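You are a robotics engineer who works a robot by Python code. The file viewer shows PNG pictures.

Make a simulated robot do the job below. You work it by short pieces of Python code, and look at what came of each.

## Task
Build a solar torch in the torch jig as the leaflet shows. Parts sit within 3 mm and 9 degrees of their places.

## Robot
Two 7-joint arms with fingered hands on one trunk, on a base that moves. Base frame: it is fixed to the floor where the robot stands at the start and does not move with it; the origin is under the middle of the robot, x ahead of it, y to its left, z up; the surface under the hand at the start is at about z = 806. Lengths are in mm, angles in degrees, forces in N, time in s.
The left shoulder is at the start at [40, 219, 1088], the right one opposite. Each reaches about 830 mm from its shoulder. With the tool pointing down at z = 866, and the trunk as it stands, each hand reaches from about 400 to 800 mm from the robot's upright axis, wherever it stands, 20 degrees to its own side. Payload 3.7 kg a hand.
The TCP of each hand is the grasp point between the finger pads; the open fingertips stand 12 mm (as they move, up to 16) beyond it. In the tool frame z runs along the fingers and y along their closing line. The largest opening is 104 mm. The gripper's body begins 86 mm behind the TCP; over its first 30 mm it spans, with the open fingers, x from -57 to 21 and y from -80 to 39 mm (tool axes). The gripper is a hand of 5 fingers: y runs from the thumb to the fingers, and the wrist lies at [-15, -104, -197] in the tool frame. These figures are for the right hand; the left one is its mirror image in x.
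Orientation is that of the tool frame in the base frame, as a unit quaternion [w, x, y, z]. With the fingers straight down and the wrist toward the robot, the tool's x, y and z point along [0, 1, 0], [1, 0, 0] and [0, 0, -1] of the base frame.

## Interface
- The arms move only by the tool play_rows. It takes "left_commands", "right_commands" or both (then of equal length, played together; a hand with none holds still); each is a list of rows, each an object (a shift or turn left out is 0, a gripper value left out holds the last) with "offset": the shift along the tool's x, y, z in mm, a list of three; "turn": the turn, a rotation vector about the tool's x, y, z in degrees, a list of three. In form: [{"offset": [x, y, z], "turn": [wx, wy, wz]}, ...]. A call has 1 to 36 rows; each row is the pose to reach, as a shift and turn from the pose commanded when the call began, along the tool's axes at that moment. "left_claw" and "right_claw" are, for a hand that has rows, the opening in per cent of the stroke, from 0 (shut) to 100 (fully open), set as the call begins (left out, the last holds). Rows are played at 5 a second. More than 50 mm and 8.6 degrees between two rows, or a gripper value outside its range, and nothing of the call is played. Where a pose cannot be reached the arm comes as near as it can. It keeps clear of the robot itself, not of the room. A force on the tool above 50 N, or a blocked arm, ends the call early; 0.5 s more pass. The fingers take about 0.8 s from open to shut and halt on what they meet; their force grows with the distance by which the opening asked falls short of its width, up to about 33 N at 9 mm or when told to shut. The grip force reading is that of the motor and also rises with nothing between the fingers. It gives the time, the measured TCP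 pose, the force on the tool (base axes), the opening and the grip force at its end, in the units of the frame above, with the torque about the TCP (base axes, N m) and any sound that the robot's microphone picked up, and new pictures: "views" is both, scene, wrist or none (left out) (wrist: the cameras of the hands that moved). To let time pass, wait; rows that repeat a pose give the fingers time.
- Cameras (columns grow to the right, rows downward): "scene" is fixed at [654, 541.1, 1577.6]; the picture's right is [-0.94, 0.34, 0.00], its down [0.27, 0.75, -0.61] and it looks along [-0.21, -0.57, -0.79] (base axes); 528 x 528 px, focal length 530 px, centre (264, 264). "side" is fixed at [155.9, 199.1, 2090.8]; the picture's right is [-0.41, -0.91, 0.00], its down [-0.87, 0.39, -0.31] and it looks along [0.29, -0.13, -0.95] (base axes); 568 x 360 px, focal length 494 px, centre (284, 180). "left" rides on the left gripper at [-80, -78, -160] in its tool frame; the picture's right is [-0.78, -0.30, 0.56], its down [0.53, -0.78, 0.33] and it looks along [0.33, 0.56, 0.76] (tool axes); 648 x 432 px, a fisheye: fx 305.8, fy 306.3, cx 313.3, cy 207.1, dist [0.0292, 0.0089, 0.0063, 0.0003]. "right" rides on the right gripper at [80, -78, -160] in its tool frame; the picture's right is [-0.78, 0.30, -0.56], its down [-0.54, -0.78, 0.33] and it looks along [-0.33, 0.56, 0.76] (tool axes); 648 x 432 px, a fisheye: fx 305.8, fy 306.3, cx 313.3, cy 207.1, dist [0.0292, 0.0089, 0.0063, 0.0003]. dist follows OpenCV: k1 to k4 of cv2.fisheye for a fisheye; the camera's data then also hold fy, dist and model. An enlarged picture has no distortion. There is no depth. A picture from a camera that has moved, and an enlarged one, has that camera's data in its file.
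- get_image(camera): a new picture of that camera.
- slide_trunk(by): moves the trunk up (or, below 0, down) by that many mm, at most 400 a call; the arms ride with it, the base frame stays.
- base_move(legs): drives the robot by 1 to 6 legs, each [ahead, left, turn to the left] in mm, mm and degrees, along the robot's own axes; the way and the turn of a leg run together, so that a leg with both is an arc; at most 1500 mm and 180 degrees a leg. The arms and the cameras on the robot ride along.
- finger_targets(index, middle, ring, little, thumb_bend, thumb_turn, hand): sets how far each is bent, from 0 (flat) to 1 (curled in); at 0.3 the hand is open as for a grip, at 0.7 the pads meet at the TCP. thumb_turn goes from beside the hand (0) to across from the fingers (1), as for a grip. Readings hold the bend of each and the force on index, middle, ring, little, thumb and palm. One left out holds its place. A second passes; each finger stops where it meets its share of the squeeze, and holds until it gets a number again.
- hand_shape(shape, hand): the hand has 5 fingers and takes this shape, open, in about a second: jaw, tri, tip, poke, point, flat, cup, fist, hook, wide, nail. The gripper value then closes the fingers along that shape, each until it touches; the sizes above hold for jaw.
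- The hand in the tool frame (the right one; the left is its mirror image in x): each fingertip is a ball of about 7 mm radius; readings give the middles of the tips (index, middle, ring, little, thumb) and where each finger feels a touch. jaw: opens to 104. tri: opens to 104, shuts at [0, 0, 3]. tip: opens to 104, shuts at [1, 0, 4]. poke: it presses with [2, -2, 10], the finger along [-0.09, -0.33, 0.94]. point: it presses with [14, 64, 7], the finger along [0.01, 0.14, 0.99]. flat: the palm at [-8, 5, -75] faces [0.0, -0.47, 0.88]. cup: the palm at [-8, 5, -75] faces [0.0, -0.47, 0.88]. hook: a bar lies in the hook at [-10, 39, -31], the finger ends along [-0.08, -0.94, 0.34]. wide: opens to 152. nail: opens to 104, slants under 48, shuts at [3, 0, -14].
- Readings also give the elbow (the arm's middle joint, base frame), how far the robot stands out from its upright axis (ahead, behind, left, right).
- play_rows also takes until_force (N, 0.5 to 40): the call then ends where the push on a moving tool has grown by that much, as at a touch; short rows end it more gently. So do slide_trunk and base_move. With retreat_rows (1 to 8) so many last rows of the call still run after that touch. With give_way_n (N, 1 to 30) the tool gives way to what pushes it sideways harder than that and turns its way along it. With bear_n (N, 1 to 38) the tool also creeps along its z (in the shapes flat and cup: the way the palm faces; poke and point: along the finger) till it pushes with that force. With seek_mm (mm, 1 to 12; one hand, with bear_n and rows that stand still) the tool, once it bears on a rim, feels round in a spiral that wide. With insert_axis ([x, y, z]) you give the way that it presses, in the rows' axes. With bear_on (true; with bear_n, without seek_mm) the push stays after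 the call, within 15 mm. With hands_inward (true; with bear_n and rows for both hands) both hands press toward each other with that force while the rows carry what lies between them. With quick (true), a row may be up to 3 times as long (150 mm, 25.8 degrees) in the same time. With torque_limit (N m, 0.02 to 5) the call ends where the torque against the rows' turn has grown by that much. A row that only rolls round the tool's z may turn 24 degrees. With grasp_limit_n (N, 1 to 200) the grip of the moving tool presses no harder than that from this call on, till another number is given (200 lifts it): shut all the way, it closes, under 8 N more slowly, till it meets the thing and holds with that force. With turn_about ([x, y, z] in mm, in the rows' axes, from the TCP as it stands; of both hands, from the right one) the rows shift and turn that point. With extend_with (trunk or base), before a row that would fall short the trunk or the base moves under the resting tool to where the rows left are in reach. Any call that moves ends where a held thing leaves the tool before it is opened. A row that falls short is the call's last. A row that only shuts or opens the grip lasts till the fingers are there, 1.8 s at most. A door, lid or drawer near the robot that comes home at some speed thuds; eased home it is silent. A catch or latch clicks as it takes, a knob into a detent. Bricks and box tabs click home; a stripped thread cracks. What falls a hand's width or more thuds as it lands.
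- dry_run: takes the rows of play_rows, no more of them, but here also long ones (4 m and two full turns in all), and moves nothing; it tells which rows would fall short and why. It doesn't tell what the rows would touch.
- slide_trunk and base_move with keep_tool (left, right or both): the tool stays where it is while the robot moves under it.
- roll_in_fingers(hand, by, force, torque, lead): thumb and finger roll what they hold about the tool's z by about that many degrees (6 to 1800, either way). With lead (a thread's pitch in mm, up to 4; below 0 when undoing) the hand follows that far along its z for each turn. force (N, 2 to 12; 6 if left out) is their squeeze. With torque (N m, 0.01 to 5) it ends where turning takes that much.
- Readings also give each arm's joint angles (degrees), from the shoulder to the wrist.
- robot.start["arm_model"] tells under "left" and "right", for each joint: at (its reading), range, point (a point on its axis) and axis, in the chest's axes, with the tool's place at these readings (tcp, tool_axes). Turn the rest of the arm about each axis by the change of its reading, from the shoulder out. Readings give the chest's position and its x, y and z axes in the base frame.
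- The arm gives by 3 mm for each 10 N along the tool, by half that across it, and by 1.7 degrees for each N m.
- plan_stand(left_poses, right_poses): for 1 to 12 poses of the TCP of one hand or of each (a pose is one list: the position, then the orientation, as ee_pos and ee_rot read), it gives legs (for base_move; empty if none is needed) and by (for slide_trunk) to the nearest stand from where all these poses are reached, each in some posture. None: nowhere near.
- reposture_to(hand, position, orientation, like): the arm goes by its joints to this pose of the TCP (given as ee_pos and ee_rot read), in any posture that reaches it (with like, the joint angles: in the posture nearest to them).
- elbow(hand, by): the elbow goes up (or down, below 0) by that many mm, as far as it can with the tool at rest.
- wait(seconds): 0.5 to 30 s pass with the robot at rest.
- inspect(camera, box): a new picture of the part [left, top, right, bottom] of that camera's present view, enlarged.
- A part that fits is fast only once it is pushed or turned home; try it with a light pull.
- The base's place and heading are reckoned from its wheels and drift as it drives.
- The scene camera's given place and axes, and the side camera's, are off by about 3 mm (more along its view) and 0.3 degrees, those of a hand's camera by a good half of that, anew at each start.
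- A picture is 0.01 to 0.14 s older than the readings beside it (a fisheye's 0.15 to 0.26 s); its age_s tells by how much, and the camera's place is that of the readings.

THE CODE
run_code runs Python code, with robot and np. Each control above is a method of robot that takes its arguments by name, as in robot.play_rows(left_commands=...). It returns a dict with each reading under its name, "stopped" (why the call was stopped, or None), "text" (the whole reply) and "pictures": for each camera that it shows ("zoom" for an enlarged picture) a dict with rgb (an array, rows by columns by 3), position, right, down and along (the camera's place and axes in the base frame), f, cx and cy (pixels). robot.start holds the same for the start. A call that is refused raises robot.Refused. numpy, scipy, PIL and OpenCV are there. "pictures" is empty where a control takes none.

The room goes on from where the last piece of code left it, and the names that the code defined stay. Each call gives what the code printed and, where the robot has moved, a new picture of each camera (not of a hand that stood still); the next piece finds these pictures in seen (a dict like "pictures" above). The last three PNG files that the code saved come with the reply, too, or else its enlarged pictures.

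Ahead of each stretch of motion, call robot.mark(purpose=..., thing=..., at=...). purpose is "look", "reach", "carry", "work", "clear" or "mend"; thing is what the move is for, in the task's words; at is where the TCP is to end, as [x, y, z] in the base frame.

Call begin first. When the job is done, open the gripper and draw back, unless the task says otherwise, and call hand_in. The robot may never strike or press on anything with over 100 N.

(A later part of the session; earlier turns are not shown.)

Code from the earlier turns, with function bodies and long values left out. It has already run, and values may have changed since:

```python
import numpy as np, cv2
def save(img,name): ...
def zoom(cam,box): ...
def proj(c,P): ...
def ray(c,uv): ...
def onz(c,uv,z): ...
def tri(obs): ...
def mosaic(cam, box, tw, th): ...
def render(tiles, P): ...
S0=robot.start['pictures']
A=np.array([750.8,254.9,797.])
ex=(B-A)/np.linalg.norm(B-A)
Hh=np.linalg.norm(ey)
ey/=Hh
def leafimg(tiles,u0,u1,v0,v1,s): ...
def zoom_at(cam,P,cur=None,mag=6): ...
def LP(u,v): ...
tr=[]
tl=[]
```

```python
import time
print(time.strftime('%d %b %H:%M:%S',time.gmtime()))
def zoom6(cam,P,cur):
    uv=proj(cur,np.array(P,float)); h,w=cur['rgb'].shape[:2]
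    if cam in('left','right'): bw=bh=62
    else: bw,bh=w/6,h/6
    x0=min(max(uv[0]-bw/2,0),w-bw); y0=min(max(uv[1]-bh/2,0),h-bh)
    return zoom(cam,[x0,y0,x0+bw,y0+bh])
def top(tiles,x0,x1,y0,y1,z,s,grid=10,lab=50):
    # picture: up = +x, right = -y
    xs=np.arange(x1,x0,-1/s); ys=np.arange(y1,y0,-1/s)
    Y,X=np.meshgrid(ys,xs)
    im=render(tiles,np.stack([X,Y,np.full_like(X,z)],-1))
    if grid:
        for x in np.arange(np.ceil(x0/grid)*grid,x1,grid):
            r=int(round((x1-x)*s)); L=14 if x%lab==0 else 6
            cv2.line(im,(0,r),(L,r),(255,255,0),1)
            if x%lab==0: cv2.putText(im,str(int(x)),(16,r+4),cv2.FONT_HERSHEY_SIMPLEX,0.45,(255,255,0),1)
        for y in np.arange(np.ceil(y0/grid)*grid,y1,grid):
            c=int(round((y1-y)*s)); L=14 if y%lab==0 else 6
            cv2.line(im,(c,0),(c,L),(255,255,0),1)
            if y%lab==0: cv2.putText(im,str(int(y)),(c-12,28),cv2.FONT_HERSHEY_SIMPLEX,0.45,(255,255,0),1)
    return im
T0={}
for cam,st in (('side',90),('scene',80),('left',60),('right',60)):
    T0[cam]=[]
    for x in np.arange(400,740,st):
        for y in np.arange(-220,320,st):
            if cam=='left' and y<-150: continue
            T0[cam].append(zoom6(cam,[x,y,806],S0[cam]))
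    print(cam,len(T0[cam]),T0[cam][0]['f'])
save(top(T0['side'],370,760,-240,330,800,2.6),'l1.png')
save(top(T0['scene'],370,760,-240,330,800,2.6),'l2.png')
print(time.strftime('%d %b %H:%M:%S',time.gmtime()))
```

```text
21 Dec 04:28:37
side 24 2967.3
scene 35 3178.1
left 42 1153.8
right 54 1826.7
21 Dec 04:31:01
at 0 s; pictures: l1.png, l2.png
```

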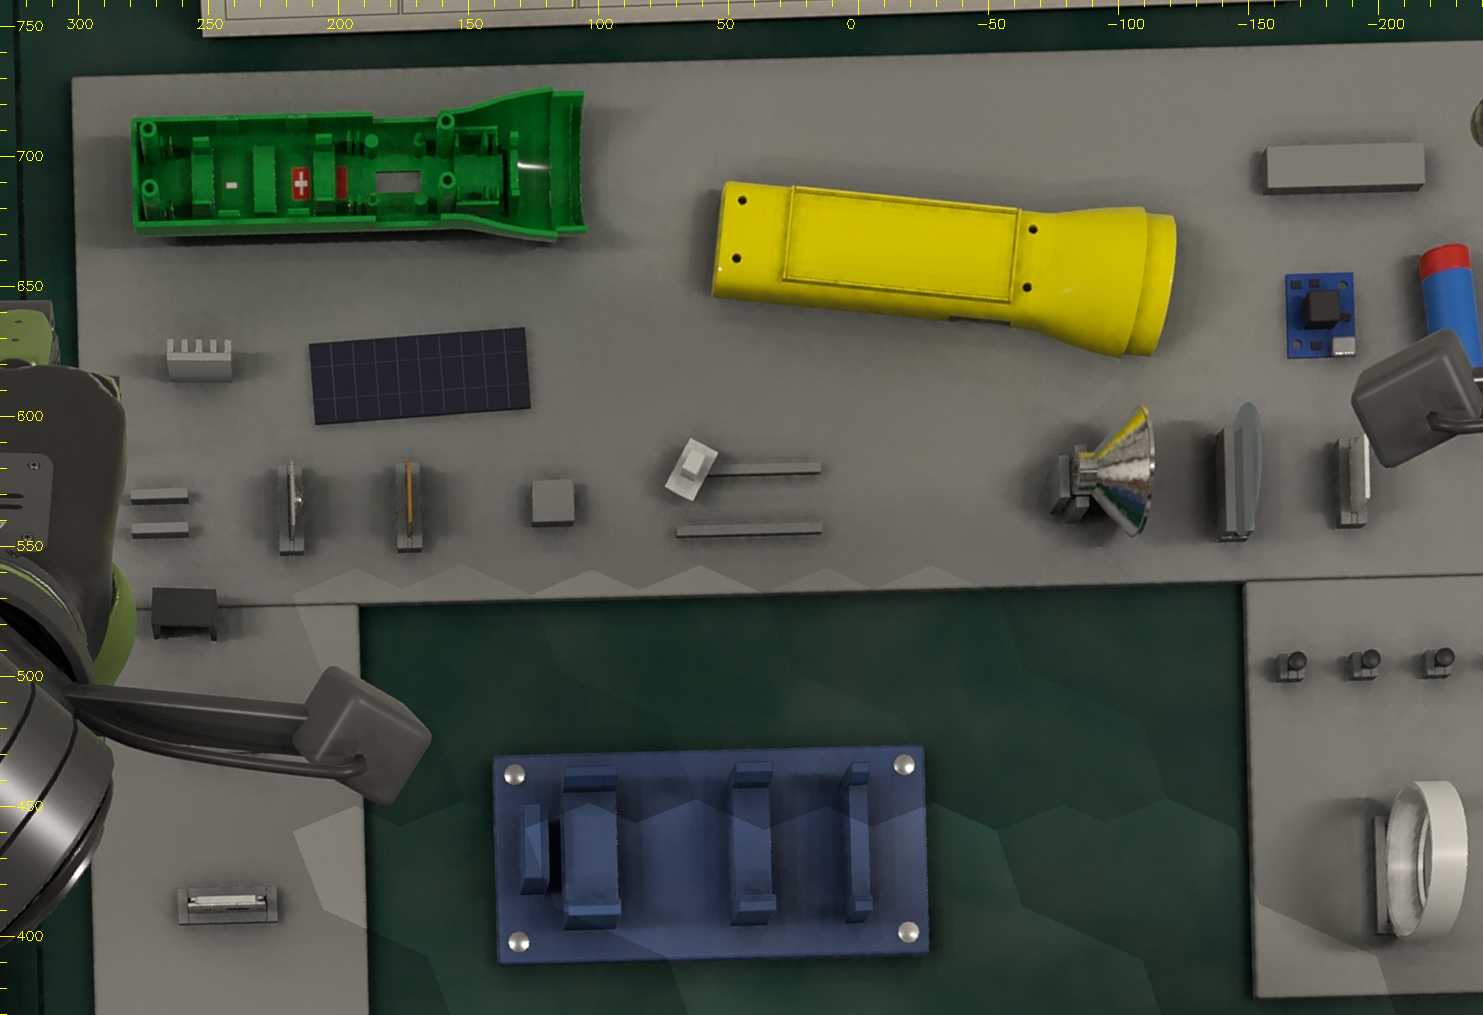

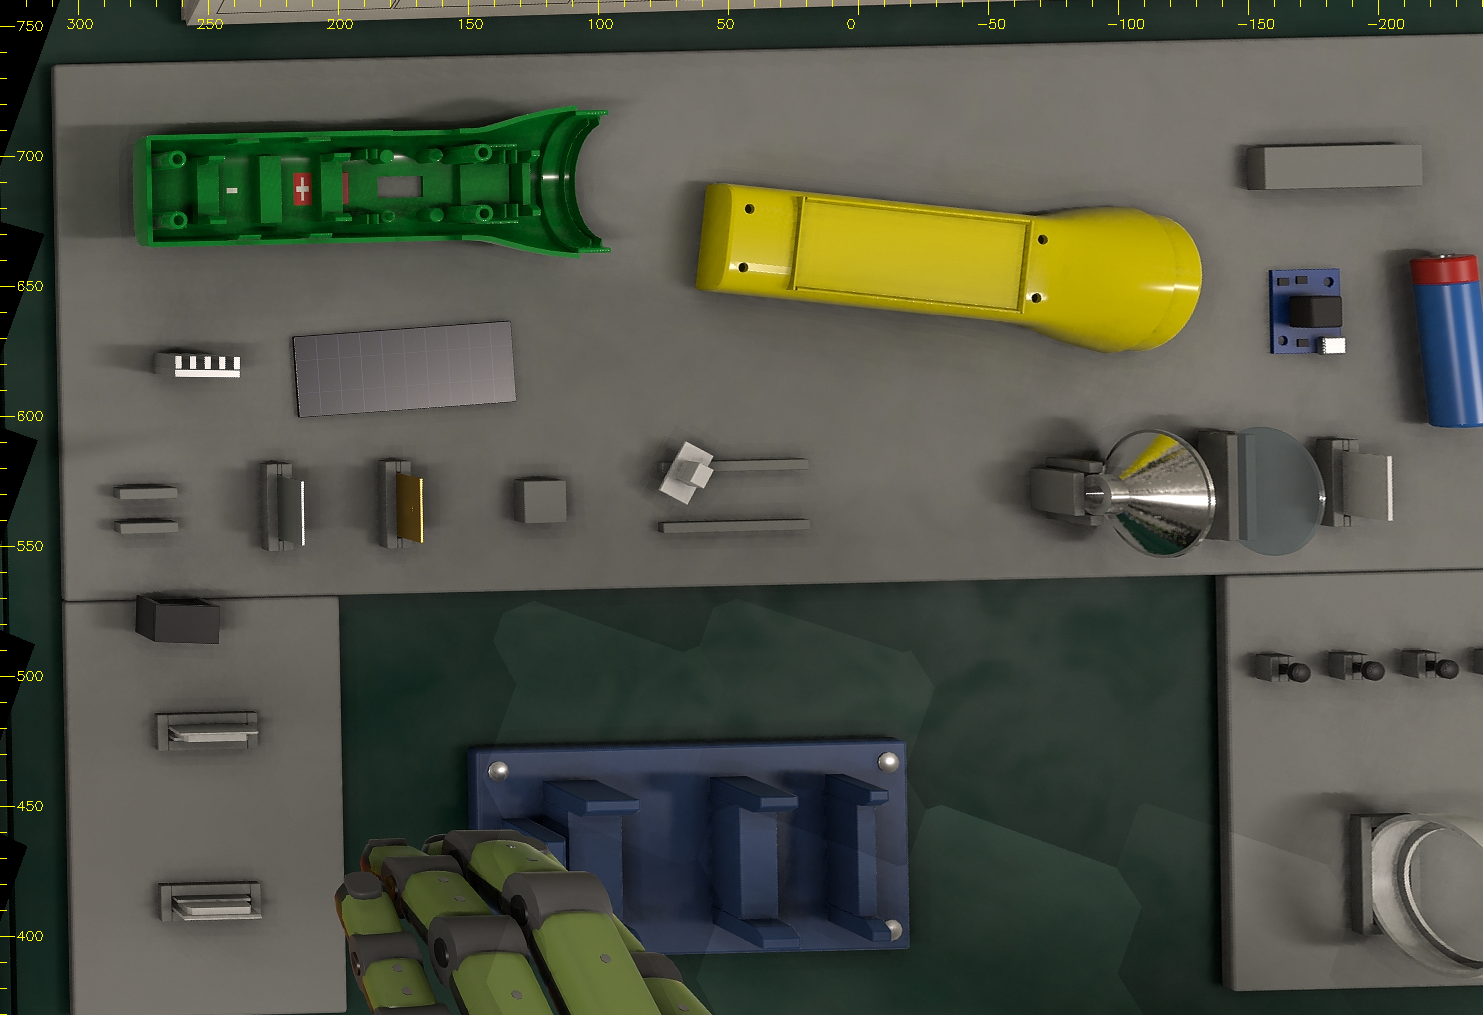

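```python
from scipy.spatial.transform import Rotation as Rot
def nrm(v): v=np.asarray(v,float); return v/np.linalg.norm(v)
def vcam(pos,P,half,px,up=None):
    P=np.asarray(P,float); a=P-pos; D=np.linalg.norm(a); a=a/D
    if up is None: up=[0,0,1.] if abs(a[2])<0.9 else [1.,0,0]
    r=nrm(np.cross(a,up)); d=np.cross(a,r)
    if np.isscalar(px): px=(px,px)
    return dict(position=np.array(pos,float),right=r,down=d,along=a,f=px[0]/2*D/half,cx=px[0]/2,cy=px[1]/2,size=px)
def vrender(tiles,vc):
    W,H=vc['size']
    U,V=np.meshgrid(np.arange(W)+0.5,np.arange(H)+0.5)
    d=ray(vc,np.stack([U,V],-1))
    return render(tiles,vc['position']+300*d)
def gain(im,g=0.7):
    return (255*(im/255.)**g).astype(np.uint8)
def label(im,t):
    im=np.ascontiguousarray(im); cv2.putText(im,t,(4,16),cv2.FONT_HERSHEY_SIMPLEX,0.5,(0,255,255),1); return im
def panel(P,half,px=360,cams=('scene','side','left','right'),T=None):
    T=T or T0
    return np.hstack([label(gain(vrender(T[c],vcam(T[c][0]['position'],P,half,px)),0.8),c) for c in cams])
save(np.vstack([panel([577,66,805],22),panel([620,256,808],22),panel([520,262,808],22)]),'l1.png')
save(np.vstack([panel([565,220,812],24),panel([566,175,812],24),panel([640,-170,805],24)]),'l2.png')
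save(np.vstack([panel([570,-90,820],36),panel([573,-140,820],36),panel([573,-186,812],24)]),'l3.png')
```

```text
at 0 s; pictures: l1.png, l2.png, l3.png
```

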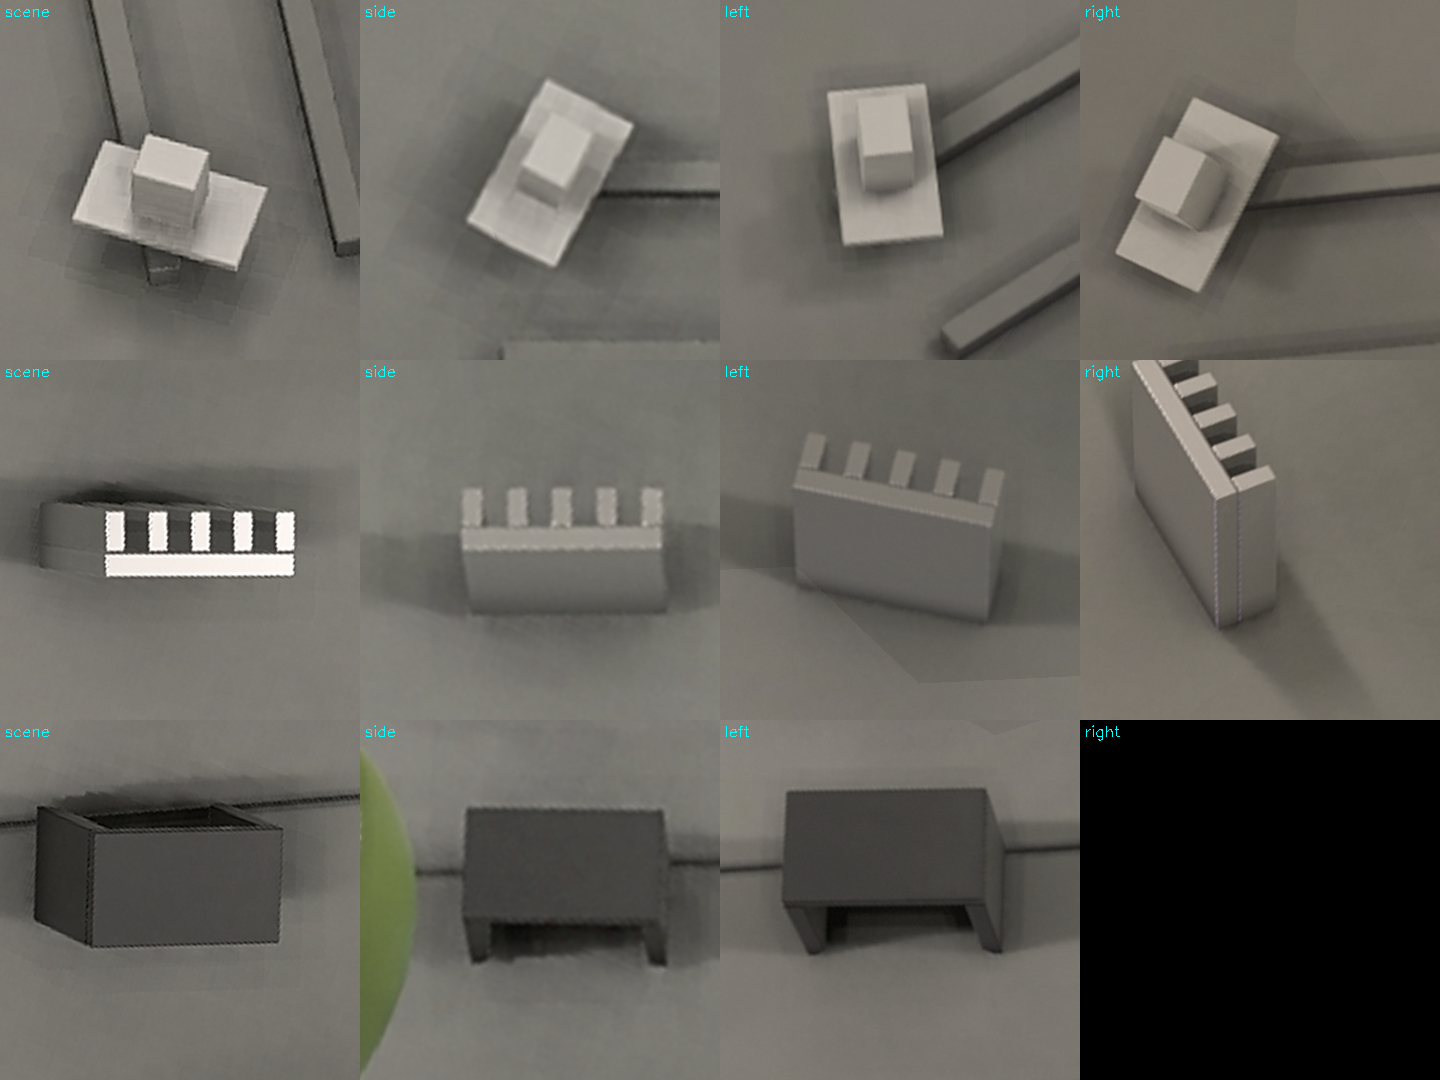

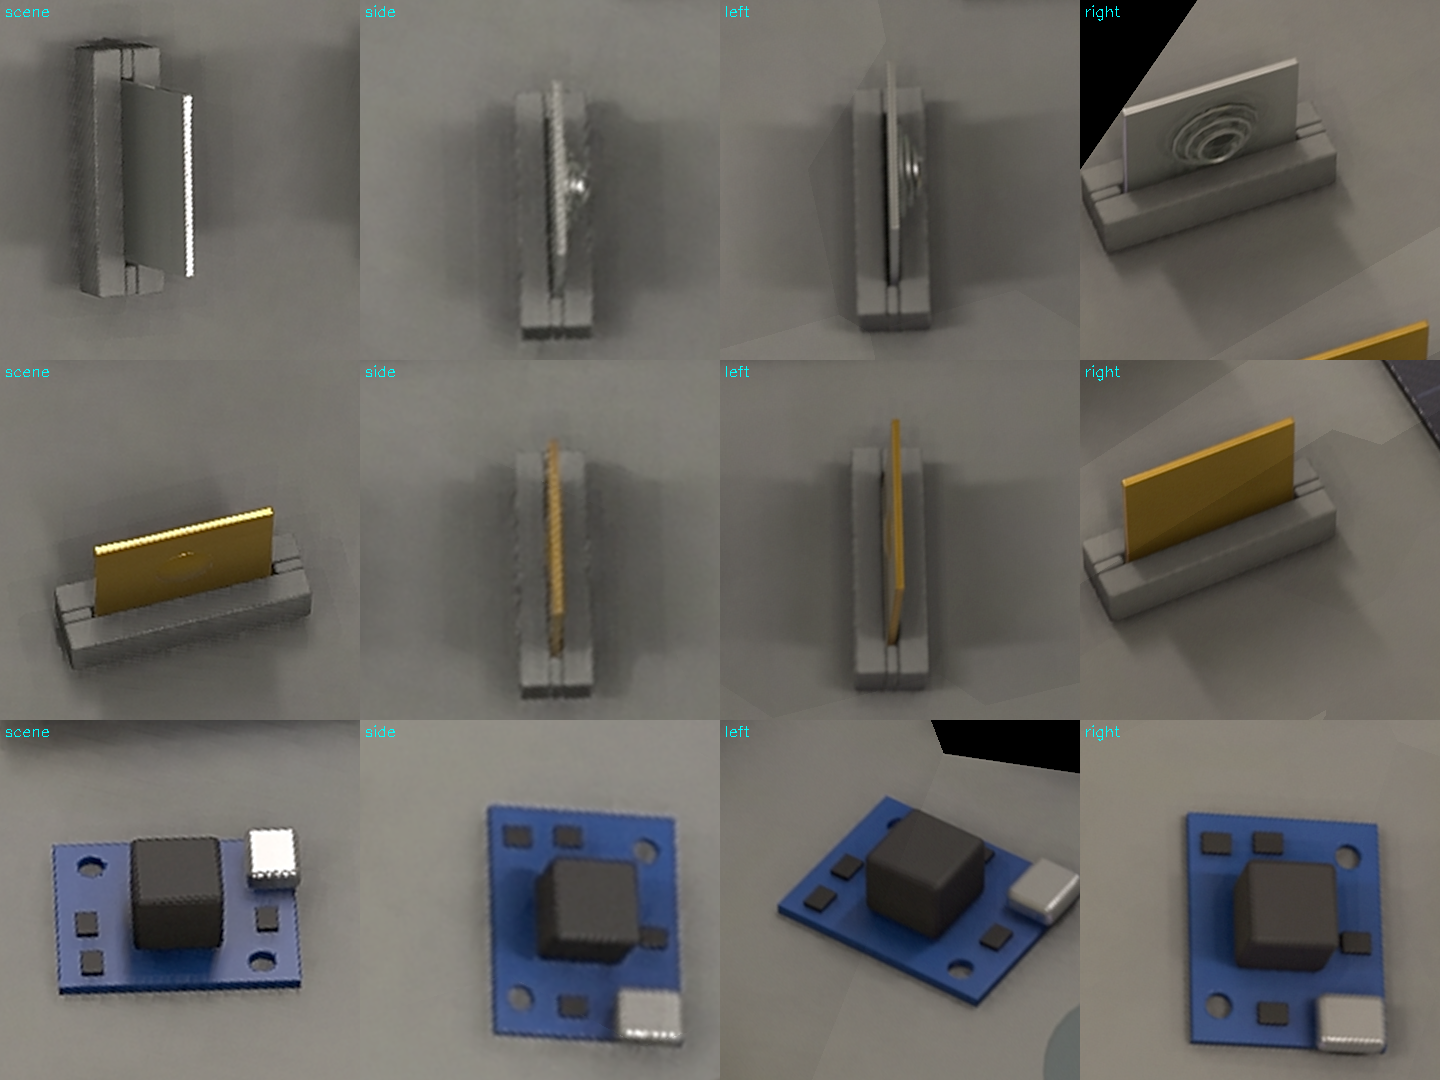

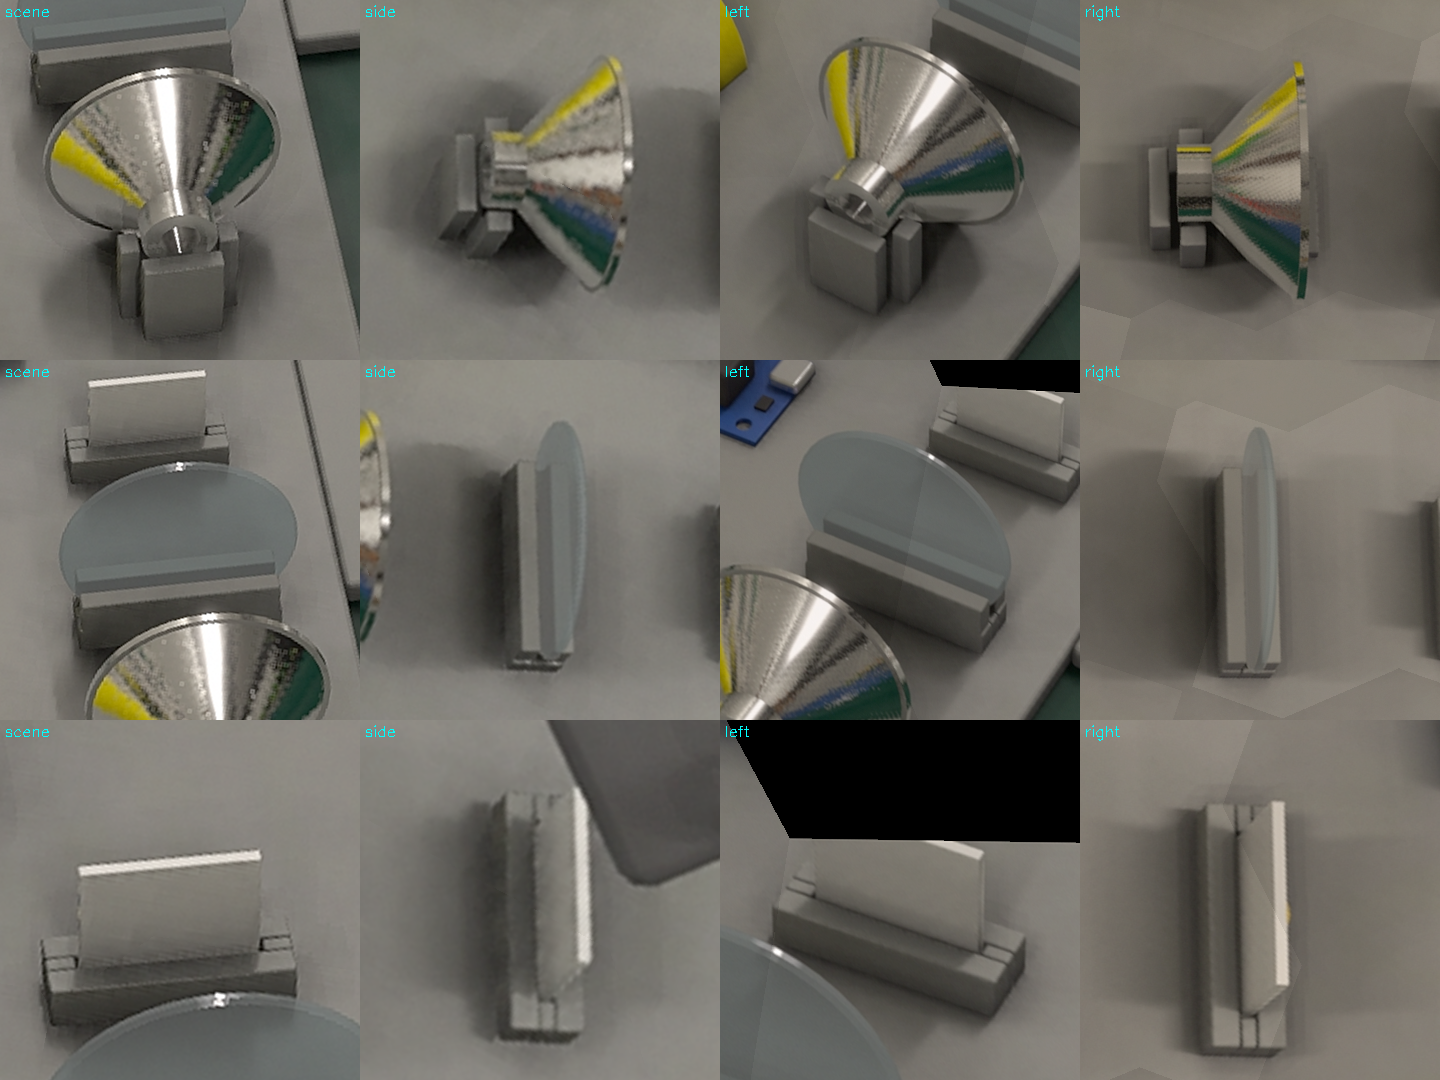

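```python
ex_t={c:[] for c in T0}
for c in T0:
    for P in ([503,-165,808],[503,-220,808],[503,-250,808],[425,-205,825],[412,245,808],[478,245,808],[630,-222,808]):
        try: T0[c].append(zoom6(c,P,S0[c]))
        except Exception as e: print(c,P,e)
save(np.vstack([panel([412,245,808],26),panel([478,245,808],26),panel([503,-175,808],26)]),'l1.png')
save(np.vstack([panel([425,-205,825],45),panel([630,-222,808],45),panel([430,60,815],95)]),'l2.png')
def strip(c,P,half,px):
    return label(gain(vrender(T0[c],vcam(T0[c][0]['position'],P,half,px,up=[1,0,0])),0.65),c)
save(np.vstack([strip('scene',[692,190,812],90,(1500,560)),strip('left',[692,190,812],98,(1500,520))]),'l3.png')
```

```text
at 0 s; pictures: l1.png, l2.png, l3.png
```

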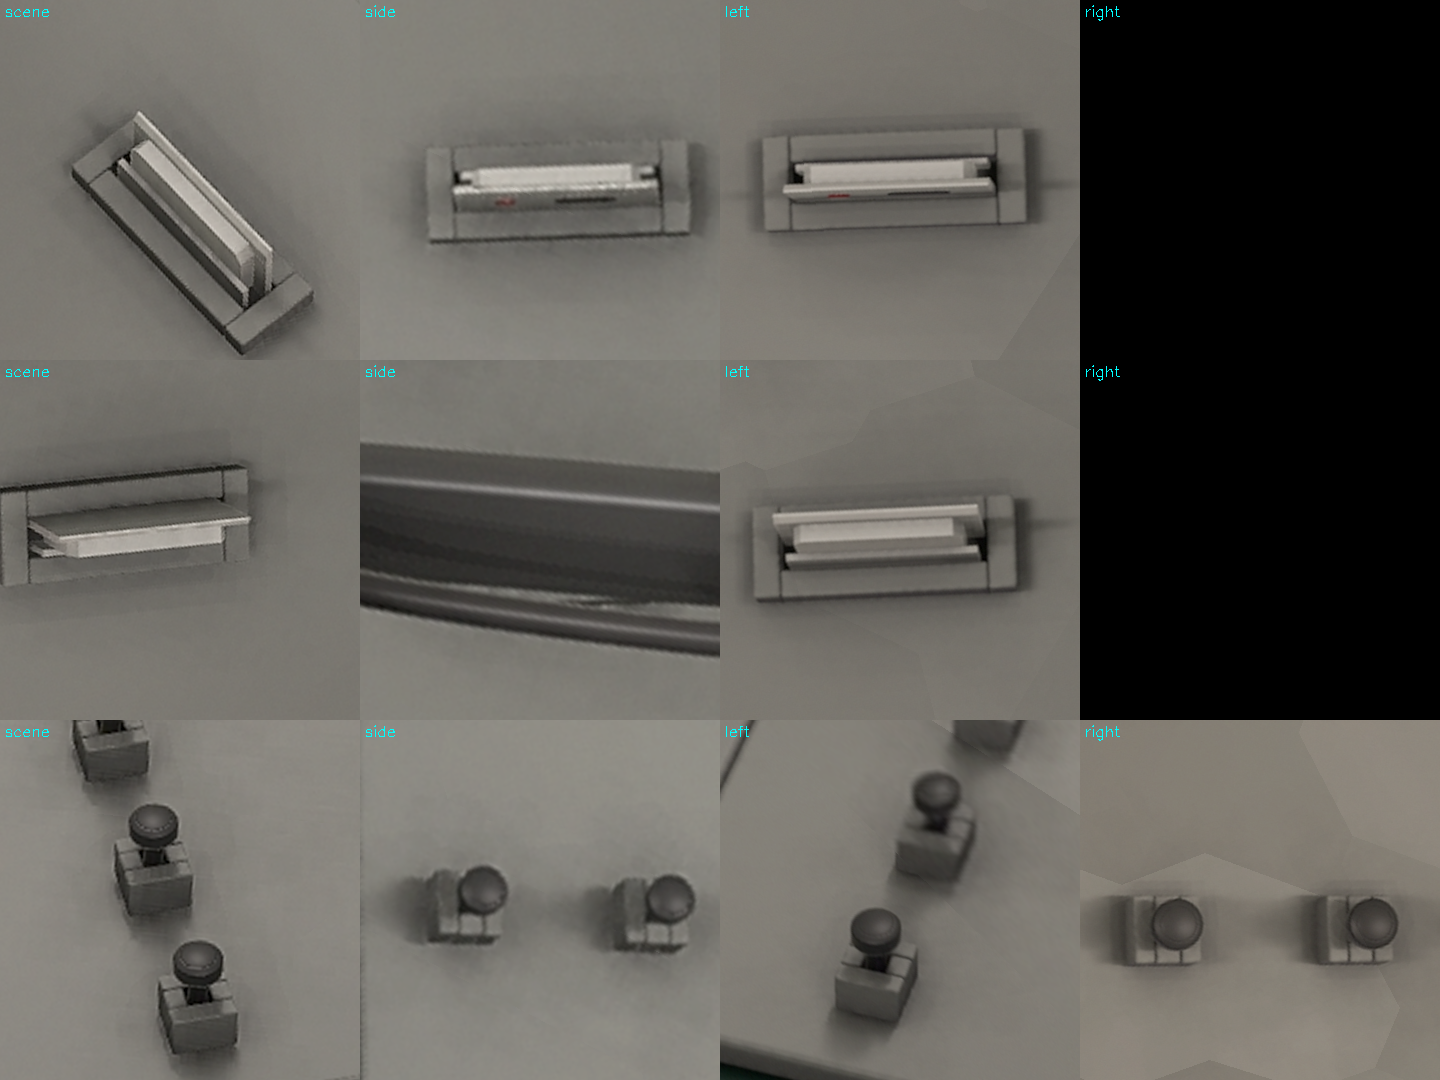

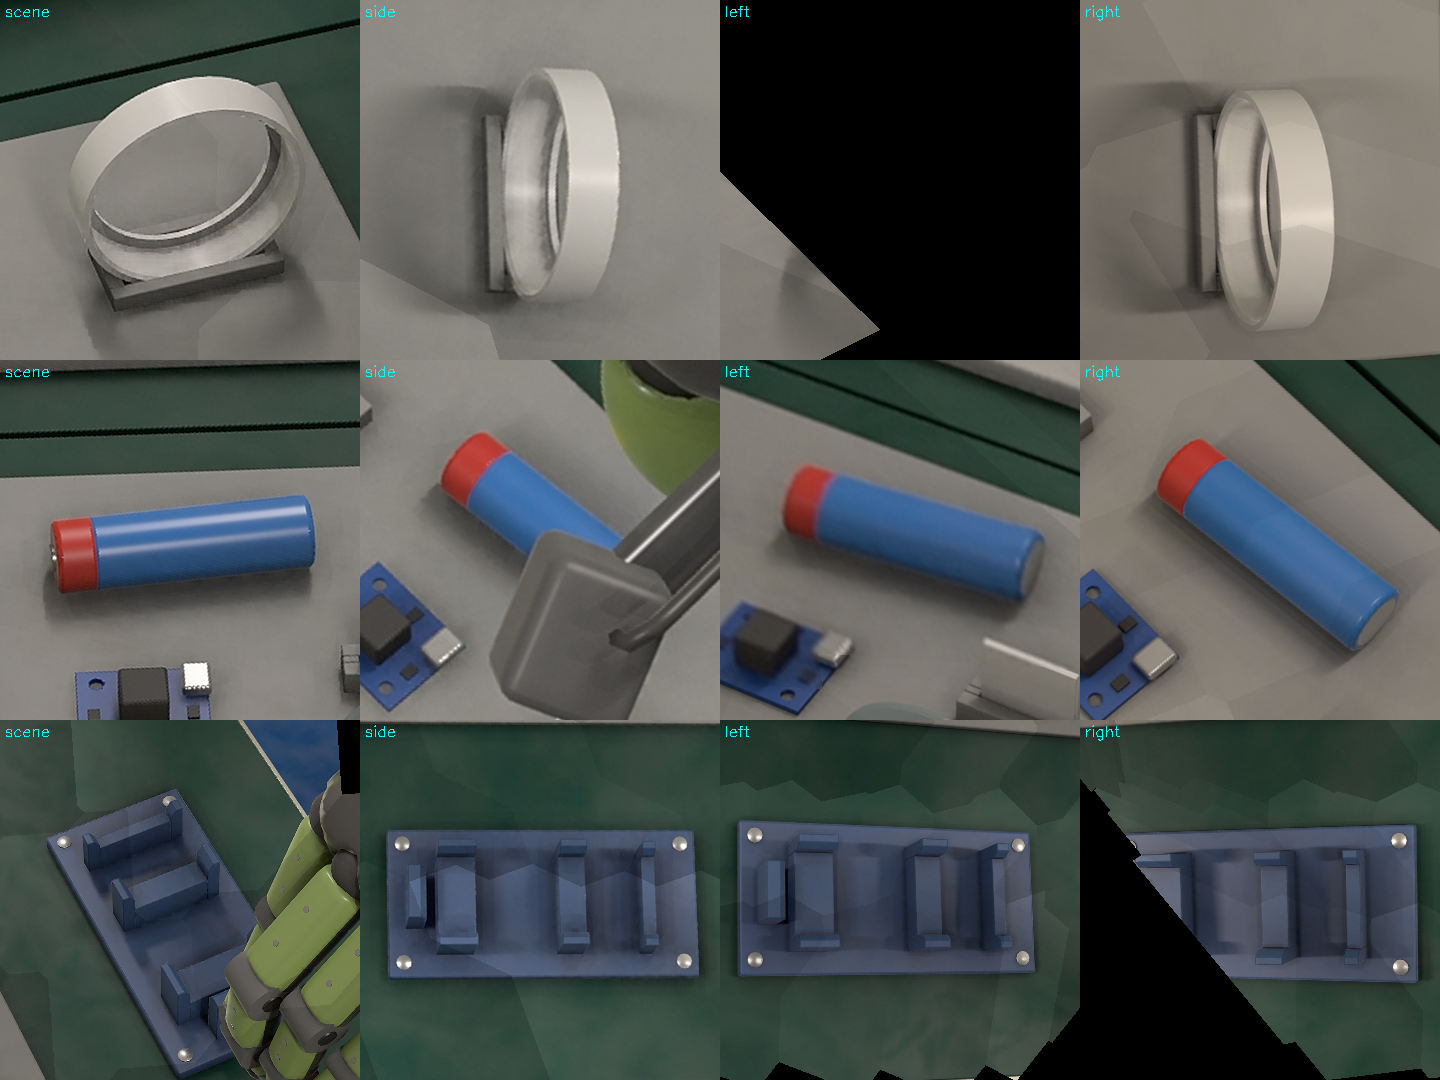

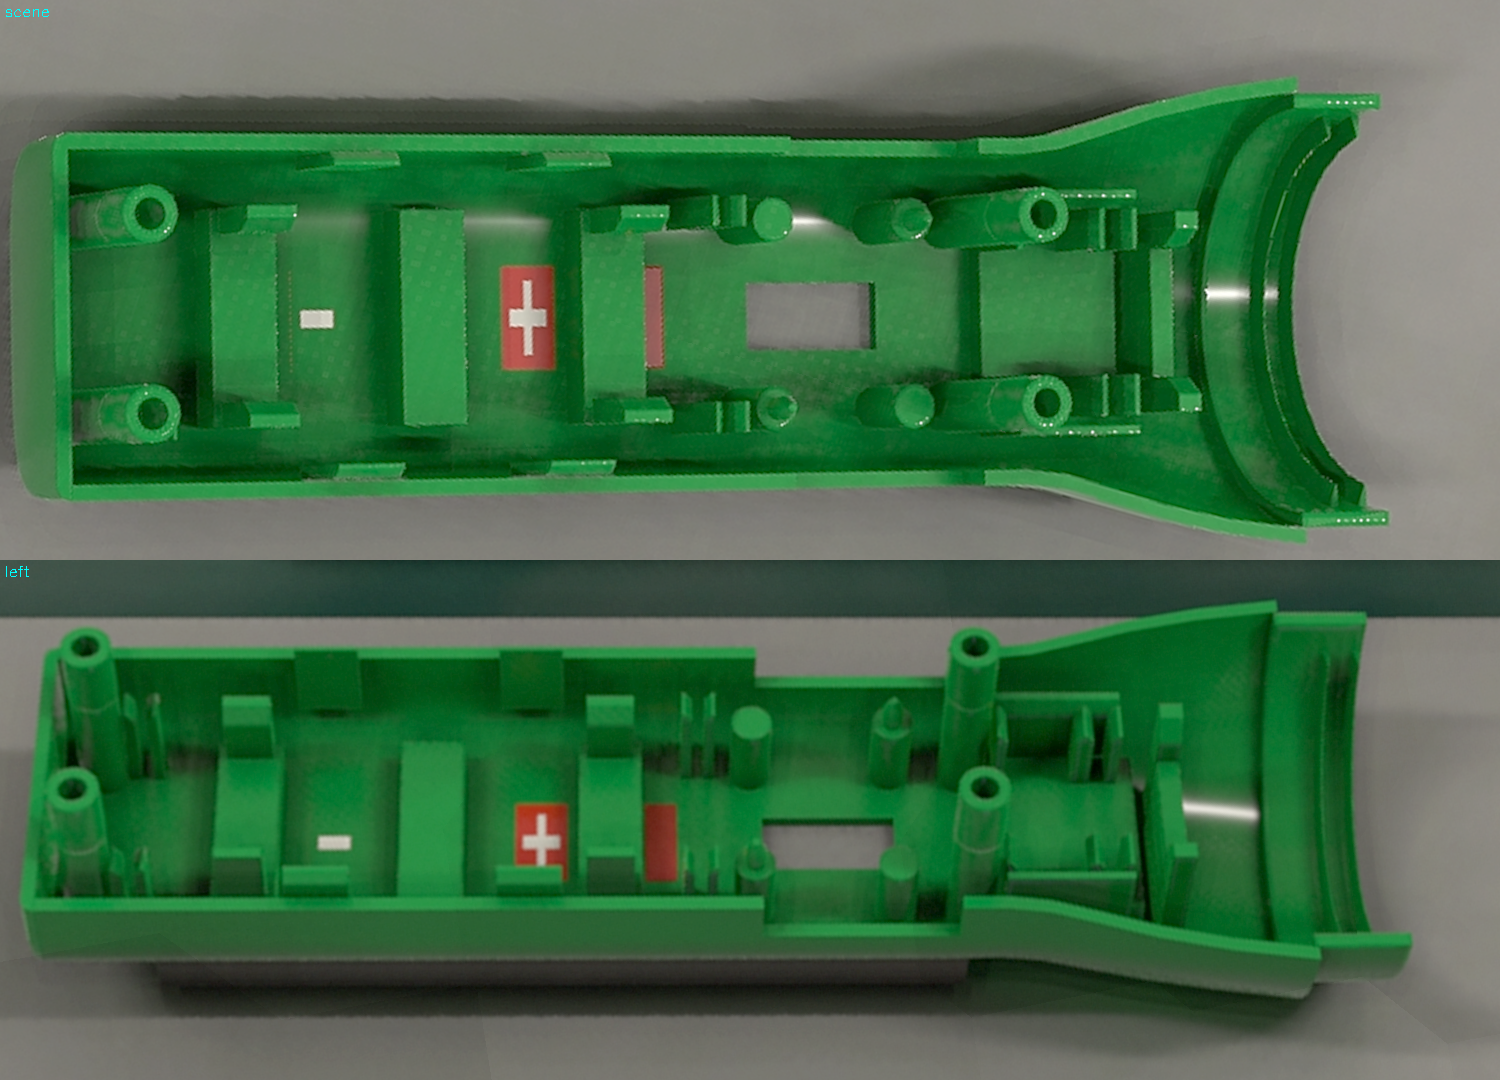

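```python
from scipy.optimize import least_squares
from scipy.ndimage import map_coordinates, gaussian_filter
def vray(c,P,half,px,uv,up=None):
    return ray(vcam(T0[c][0]['position'],P,half,px,up),np.array(uv,float))
OBS=[]  # (point name, cam, raw direction, sigma px-angle)
def add(P,half,d,sig=2.0):
    for c,l in d.items():
        vc=vcam(T0[c][0]['position'],P,half,360)
        for n,uv in l.items(): OBS.append((n,c,ray(vc,np.array(uv,float)),sig/vc['f']))
add([577,66,805],22,dict(scene=dict(s1=(73,220),s2=(104,141),s3=(267,187),s4=(236,270)),side=dict(s1=(187,79),s2=(274,124),s3=(195,267),s4=(108,221)),
  left=dict(s1=(108,92),s2=(205,84),s3=(223,235),s4=(124,245)),right=dict(s1=(114,98),s2=(199,135),s3=(119,292),s4=(36,255))))
add([640,-170,805],24,dict(scene=dict(p1=(59,268),p2=(52,125),p3=(301,262)),side=dict(p1=(128,85),p2=(316,98),p3=(134,312)),left=dict(p1=(59,188),p2=(167,77),p3=(257,280)),right=dict(p1=(107,93),p2=(297,105),p3=(110,320))))
add([430,60,815],95,dict(scene=dict(j2=(63,121),j4=(169,81),j1=(185,335)),side=dict(j1=(42,123),j2=(319,123),j3=(44,242),j4=(324,241)),left=dict(j1=(35,114),j2=(298,125),j3=(35,240),j4=(303,238)),right=dict(j2=(319,120),j4=(320,247))),1.2)
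add([520,262,808],22,dict(scene=dict(c1=(92,111),c2=(282,108),c3=(279,222),c4=(92,226)),side=dict(c1=(108,87),c2=(303,91),c3=(303,203),c4=(104,196)),left=dict(c1=(67,72),c2=(265,69),c3=(266,180),c4=(63,182))))
add([566,175,812],24,dict(scene=dict(b1=(95,191),b2=(272,151)),side=dict(b1=(194,79),b2=(199,253)),left=dict(b1=(175,60),b2=(179,227)),right=dict(b1=(212,61),b2=(45,122))))
add([503,-175,808],26,dict(scene=dict(r1=(198,240),r2=(153,103)),side=dict(r1=(124,169),r2=(311,178)),left=dict(r1=(156,206),r2=(217,71)),right=dict(r1=(97,203),r2=(293,202))),3)
CAMS=['scene','side','left','right']
def BA(OBS,verbose=True):
    names=sorted({o[0] for o in OBS}); ix={n:i for i,n in enumerate(names)}
    P0=[]
    for n in names:
        A_=np.zeros((3,3));b=np.zeros(3)
        for o in OBS:
            if o[0]==n: M=np.eye(3)-np.outer(o[2],o[2]);A_+=M;b+=M@T0[o[1]][0]['position']
        P0.append(np.linalg.solve(A_,b))
    ci=np.array([CAMS.index(o[1]) for o in OBS]); pi=np.array([ix[o[0]] for o in OBS]); D=np.array([o[2] for o in OBS]); sg=np.array([o[3] for o in OBS])
    C0=np.array([T0[c][0]['position'] for c in CAMS])
    ps=np.array([[2.5]*3+[0.2]*3]*2+[[1.2]*3+[0.12]*3]*2)
    def res(x,parts=False):
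        cc=x[:24].reshape(4,6); P=x[24:].reshape(-1,3)
        Rm=Rot.from_rotvec(np.radians(cc[:,3:])).as_matrix()
        d=np.einsum('nij,nj->ni',Rm[ci],D); v=P[pi]-(C0+cc[:,:3])[ci]; L=np.linalg.norm(v,axis=1,keepdims=True)
        e=np.cross(v/L,d)
        if parts: return np.linalg.norm(e*L,axis=1)
        return np.r_[(e/sg[:,None]).ravel(),(cc/ps).ravel()]
    s=least_squares(res,np.r_[np.zeros(24),np.ravel(P0)],loss='soft_l1',f_scale=2)
    cc=s.x[:24].reshape(4,6); P=s.x[24:].reshape(-1,3); e=res(s.x,True)
    if verbose:
        print(np.round(cc,2))
        for n in names: print(n,np.round(P[ix[n]],1),[(o[1][:2],round(float(ee),2)) for o,ee in zip(OBS,e) if o[0]==n])
    return cc,dict(zip(names,P))
cc,PT=BA(OBS)
```

```text
[[-0.91 -4.43 -0.53 -0.16  0.36  0.05]
 [ 0.36  1.4   1.11  0.12 -0.01 -0.1 ]
 [-1.64  0.47  2.24 -0.07 -0.07  0.05]
 [ 1.87 -0.01 -2.6   0.01 -0.07 -0.07]]
b1 [574.  176.8 832.5] [('sc', 0.11), ('si', 0.15), ('le', 0.13), ('ri', 0.12)]
b2 [550.4 176.3 832.6] [('sc', 0.05), ('si', 0.25), ('le', 0.03), ('ri', 0.23)]
c1 [527.  273.2 828.2] [('sc', 0.15), ('si', 0.13), ('le', 0.03)]
c2 [526.  249.5 828.7] [('sc', 0.05), ('si', 0.07), ('le', 0.03)]
c3 [512.2 249.6 828.3] [('sc', 0.06), ('si', 0.15), ('le', 0.2)]
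c4 [513.1 273.5 828.7] [('sc', 0.02), ('si', 0.11), ('le', 0.09)]
j1 [460.7 136.3 811. ] [('sc', 0.11), ('si', 0.16), ('le', 0.27)]
j2 [464.1 -12.4 811.3] [('sc', 0.53), ('si', 0.49), ('le', 0.22), ('ri', 0.19)]
j3 [396.3 134.8 812.3] [('si', 0.05), ('le', 0.05)]
j4 [400.  -13.8 811.4] [('sc', 0.29), ('si', 0.33), ('le', 0.22), ('ri', 0.1)]
p1 [ 651.2 -158.8  808.8] [('sc', 0.17), ('si', 0.19), ('le', 0.28), ('ri', 0.13)]
p2 [ 652.  -184.8  808.8] [('sc', 0.11), ('si', 0.09), ('le', 0.16), ('ri', 0.03)]
p3 [ 619.3 -159.4  809.3] [('sc', 0.08), ('si', 0.1), ('le', 0.11), ('ri', 0.03)]
r1 [ 500.2 -159.3  822.1] [('sc', 0.3), ('si', 0.08), ('le', 0.32), ('ri', 0.03)]
r2 [ 500.9 -187.4  821.6] [('sc', 0.19), ('si', 0.07), ('le', 0.17), ('ri', 0.08)]
s1 [586.5  69.5 817.2] [('sc', 0.06), ('si', 0.02), ('le', 0.09), ('ri', 0.05)]
s2 [581.  59. 817.] [('sc', 0.03), ('si', 0.07), ('le', 0.06), ('ri', 0.05)]
s3 [562.6  68.7 817.2] [('sc', 0.11), ('si', 0.12), ('le', 0.14), ('ri', 0.05)]
s4 [568.1  79.3 816.8] [('sc', 0.1), ('si', 0.14), ('le', 0.02), ('ri', 0.18)]
at 0 s; pictures: none, as the robot has not moved
```

```python
lib=r'''
SHOTS={}; CAL={c:np.zeros(6) for c in CAMS}; OB=[]; CUR={}
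def q2R(q): return Rot.from_quat([q[1],q[2],q[3],q[0]]).as_matrix()
def R2q(R): q=Rot.from_matrix(R).as_quat(); return [float(q[3]),float(q[0]),float(q[1]),float(q[2])]
def camR(c): 
    M=np.stack([c['right'],c['down'],c['along']],1); u,_,v=np.linalg.svd(M); return u@v
def newshot(cam,pic,tiles=None):
    s=dict(id=len(SHOTS),cam=cam,pic=pic,pos=np.array(pic['position'],float),R=camR(pic),tiles=list(tiles or []),d=np.zeros(6))
    SHOTS[s['id']]=s; CUR[cam]=s; return s
def cpose(s):
    c=CAL[s['cam']]+s['d']
    return s['pos']+s['R']@c[:3], s['R']@Rot.from_rotvec(np.radians(c[3:])).as_matrix()
def toraw(s,P):
    p,R=cpose(s); return s['pos']+((np.asarray(P,float)-p)@R)@s['R'].T
def snap(cam): return newshot(cam,robot.get_image(camera=cam)['pictures'][cam])
def fetch(s,vc,maxn=12):
    W,H=vc['size']; p,R=cpose(s)
    g=np.array([[u,v] for u in np.linspace(0,W,9) for v in np.linspace(0,H,9)])
    uv=proj(s['pic'],toraw(s,p+300*ray(vc,g))); h,w=s['pic']['rgb'].shape[:2]
    lo=np.clip(uv.min(0)-2,0,[w,h]); hi=np.clip(uv.max(0)+2,0,[w,h])
    if (hi-lo).min()<2: return
    mag=min(6.0,max(1.5,vc['f']/s['pic']['f']))
    fish=s['cam'] in('left','right')
    bw,bh=(600/mag,600/mag) if fish else (w/mag,h/mag)
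    if fish:
        dd=toraw(s,p+vc['along']*300)-s['pos']; ct=max(0.5,dd@s['R'][:,2]/300); bw*=ct; bh*=ct
    ov=0.1 if not fish else 0.2
    nx=int(max(1,np.ceil((hi[0]-lo[0]-bw)/(bw*(1-ov))+1))); ny=int(max(1,np.ceil((hi[1]-lo[1]-bh)/(bh*(1-ov))+1)))
    xs=[(lo[0]+hi[0]-bw)/2] if nx==1 else np.linspace(lo[0],hi[0]-bw,nx)
    ys=[(lo[1]+hi[1]-bh)/2] if ny==1 else np.linspace(lo[1],hi[1]-bh,ny)
    for x in xs:
        for y in ys:
            x=min(max(x,0),w-bw); y=min(max(y,0),h-bh)
            try: s['tiles'].append(zoom(s['cam'],[x,y,x+bw,y+bh]))
            except robot.Refused as e: print('zoom refused',e)
def rend(s,P):
    Pr=toraw(s,P); H,W=P.shape[:2]; acc=np.zeros((H,W,3),np.float32); wt=np.zeros((H,W),np.float32)
    for c in s['tiles']:
        if (Pr[H//2,W//2]-c['position'])@c['along']<=0: continue
        h,w=c['rgb'].shape[:2]
        q=proj(c,Pr[::max(1,H//16),::max(1,W//16)])
        if q[...,0].max()<-60 or q[...,0].min()>w+60 or q[...,1].max()<-60 or q[...,1].min()>h+60: continue
        uv=proj(c,Pr).astype(np.float32)
        m=np.minimum(np.minimum(uv[...,0]-1,w-1-uv[...,0]),np.minimum(uv[...,1]-1,h-1-uv[...,1]))
        m=(np.clip(m,0,100)**2*(c['f']/1000.)**4).astype(np.float32)
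        if not (m>0).any(): continue
        im=cv2.remap(np.ascontiguousarray(c['rgb']),uv[...,0]-0.5,uv[...,1]-0.5,cv2.INTER_CUBIC)
        acc+=im*m[...,None]; wt+=m
    return (acc/np.maximum(wt,1e-9)[...,None]).clip(0,255).astype(np.uint8)
def view(s,P,half,px=360,up=None,get=False):
    if isinstance(s,str): s=CUR[s]
    p,R=cpose(s); vc=vcam(p,P,half,px,up); vc['shot']=s; vc['R0']=R
    if get: fetch(s,vc)
    W,H=vc['size']; U,V=np.meshgrid(np.arange(W)+0.5,np.arange(H)+0.5)
    vc['rgb']=rend(s,p+300*ray(vc,np.stack([U,V],-1))); return vc
def recal(vc):
    p,R=cpose(vc['shot']); M=R@vc['R0'].T
    for k in('right','down','along'): vc[k]=M@vc[k]
    vc['position']=p; vc['R0']=R; return vc
def ob(name,vc,uv,sig=1.5):
    d=ray(vc,np.array(uv,float))@vc['R0']; OB.append((name,vc['shot']['id'],d,sig/vc['f']))
def draw(vc,segs=(),pts=(),g=0.75,t=None,col=(255,0,255)):
    im=np.ascontiguousarray(gain(vc['rgb'],g)); ov=im.copy()
    for sg in segs:
        q=(proj(vc,np.array(sg,float))-0.5)*16
        if np.abs(q).max()<1e6: cv2.polylines(ov,[q.astype(np.int32)],False,col,1,cv2.LINE_AA,4)
    for P in pts:
        q=((proj(vc,np.array(P,float))-0.5)*16).astype(int); cv2.circle(ov,tuple(int(a) for a in q),40,(255,0,0),1,cv2.LINE_AA,4)
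    im=cv2.addWeighted(im,0.3,ov,0.7,0)
    return label(im,t or vc['shot']['cam'])
LAY=[]
def show(rows,name='v.png',**k):
    global LAY
    if not isinstance(rows[0],list): rows=[rows]
    ims=[];y=0;lay=[]
    for r in rows:
        x=0;ri=[]
        for vc in r:
            ri.append(draw(vc,**k)); lay.append((x,y,vc)); x+=vc['size'][0]
        h=max(i.shape[0] for i in ri); ims.append(np.hstack([np.pad(i,((0,h-i.shape[0]),(0,0),(0,0))) for i in ri])); y+=h
    w=max(i.shape[1] for i in ims); save(np.vstack([np.pad(i,((0,0),(0,w-i.shape[1]),(0,0))) for i in ims]),name)
    LAY=lay; return lay
def pick(uv,lay=None):
    for x,y,vc in (lay or LAY):
        if x<=uv[0]<x+vc['size'][0] and y<=uv[1]<y+vc['size'][1]: return vc,np.array([uv[0]-x,uv[1]-y],float)
def T3(*uvs,lay=None,name=None):
    o=[pick(u,lay) for u in uvs]
    if name:
        for vc,u in o: ob(name,vc,u)
    P,r=tri([(recal(vc),u) for vc,u in o]); return P,r
def PZ(uv,z,lay=None):
    vc,u=pick(uv,lay); return onz(recal(vc),u,z)
def onplane(vc,u,P0,n):
    d=ray(vc,u); return vc['position']+d*((np.asarray(P0)-vc['position'])@n)/(d@n)
def BA2(verbose=False,shot_sig=(0.15,0.04)):
    cnt={}
    for o in OB: cnt.setdefault(o[0],set()).add(o[1])
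    O=[o for o in OB if len(cnt[o[0]])>1]
    names=sorted({o[0] for o in O}); ix={n:i for i,n in enumerate(names)}
    sid=sorted({o[1] for o in O}); sx={n:i for i,n in enumerate(sid)}; ns=len(sid)
    P0=[]
    for n in names:
        A_=np.zeros((3,3));b=np.zeros(3)
        for o in O:
            if o[0]==n: p,R=cpose(SHOTS[o[1]]); d=R@o[2]; M=np.eye(3)-np.outer(d,d);A_+=M;b+=M@p
        P0.append(np.linalg.solve(A_,b))
    si=np.array([sx[o[1]] for o in O]); pi=np.array([ix[o[0]] for o in O]); D=np.array([o[2] for o in O]); sg=np.array([o[3] for o in O])
    sc=np.array([CAMS.index(SHOTS[i]['cam']) for i in sid]); SP=np.array([SHOTS[i]['pos'] for i in sid]); SR=np.array([SHOTS[i]['R'] for i in sid])
    ps=np.array([[2.5,2.5,4]+[0.2]*3]*2+[[1.3,1.3,2.2]+[0.12]*3]*2)
    ss=np.array([[shot_sig[0]]*3+[shot_sig[1]]*3 if c>1 else [1e-3]*3+[1e-4]*3 for c in sc])
    def res(x,parts=False):
        cc=x[:24].reshape(4,6); sd=x[24:24+6*ns].reshape(ns,6); P=x[24+6*ns:].reshape(-1,3)
        c=cc[sc]+sd*ss; pos=SP+np.einsum('nij,nj->ni',SR,c[:,:3]); Rm=SR@Rot.from_rotvec(np.radians(c[:,3:])).as_matrix()
        d=np.einsum('nij,nj->ni',Rm[si],D); v=P[pi]-pos[si]; L=np.linalg.norm(v,axis=1,keepdims=True)
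        e=np.cross(v/L,d)
        if parts: return np.linalg.norm(e*L,axis=1)
        e=e/np.hypot(sg[:,None],0.06/L); n=np.linalg.norm(e,axis=1,keepdims=True); e=e/(1+(n/2.5)**2)**0.25
        return np.r_[e.ravel(),(cc/ps).ravel(),sd.ravel()]
    x0=np.r_[np.ravel([CAL[c] for c in CAMS]),np.zeros(6*ns),np.ravel(P0)]
    s=least_squares(res,x0,x_scale='jac')
    cc=s.x[:24].reshape(4,6); sd=s.x[24:24+6*ns].reshape(ns,6)*ss; P=s.x[24+6*ns:].reshape(-1,3); e=res(s.x,True)
    for c,v in zip(CAMS,cc): CAL[c]=v.copy()
    for i,v in zip(sid,sd): SHOTS[i]['d']=v.copy()
    cov=np.linalg.pinv(s.jac.T@s.jac); sdv=np.sqrt(np.diag(cov))
    print('cal',np.round(cc,2).tolist(),'\nsd hand',np.round(sdv[12:24],2),'rms',round(float(np.sqrt((e**2).mean())),3),'max',round(float(e.max()),2),O[int(e.argmax())][:2],'shot dev max',np.round(np.abs(sd).max(0),2))
    if verbose:
        for n in names: print(n,np.round(P[ix[n]],1),[(o[1],round(float(ee),2)) for o,ee in zip(O,e) if o[0]==n])
    return dict(zip(names,P))
'''
open('lib1.py','w').write(lib); exec(lib)
np.set_printoptions(precision=2,suppress=True,linewidth=160)
SH0={c:newshot(c,S0[c],T0[c]) for c in CAMS}
for n,c,d,sg in OBS: OB.append((n,SH0[c]['id'],d@SH0[c]['R'],sg*0.7))
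PT=BA2()
UPX=[1,0,0]
layJ=show([[view('left',[430,61,825],85,(1400,640),UPX)],[view('side',[430,61,825],85,(1400,640),UPX)]],'v.png',g=0.6)
layJ2=show([[view('right',[430,50,825],85,(1400,640),UPX)],[view('scene',[430,61,825],85,(1400,640),UPX)]],'v2.png',g=0.6)
```

```text
cal [[-0.68, -2.76, 3.16, 0.3, 0.16, -0.21], [-1.4, -0.51, -1.84, -0.05, -0.06, 0.12], [-0.42, 0.83, -2.64, 0.06, -0.04, -0.1], [-0.36, -0.38, 3.77, 0.02, 0.03, 0.07]] 
sd hand [1.02 1.   1.35 0.09 0.09 0.08 1.06 1.07 1.46 0.1  0.1  0.08] rms 0.165 max 0.55 ('j2', 0) shot dev max [0.01 0.01 0.02 0.01 0.   0.01]
at 0 s; pictures: v.png, v2.png
```

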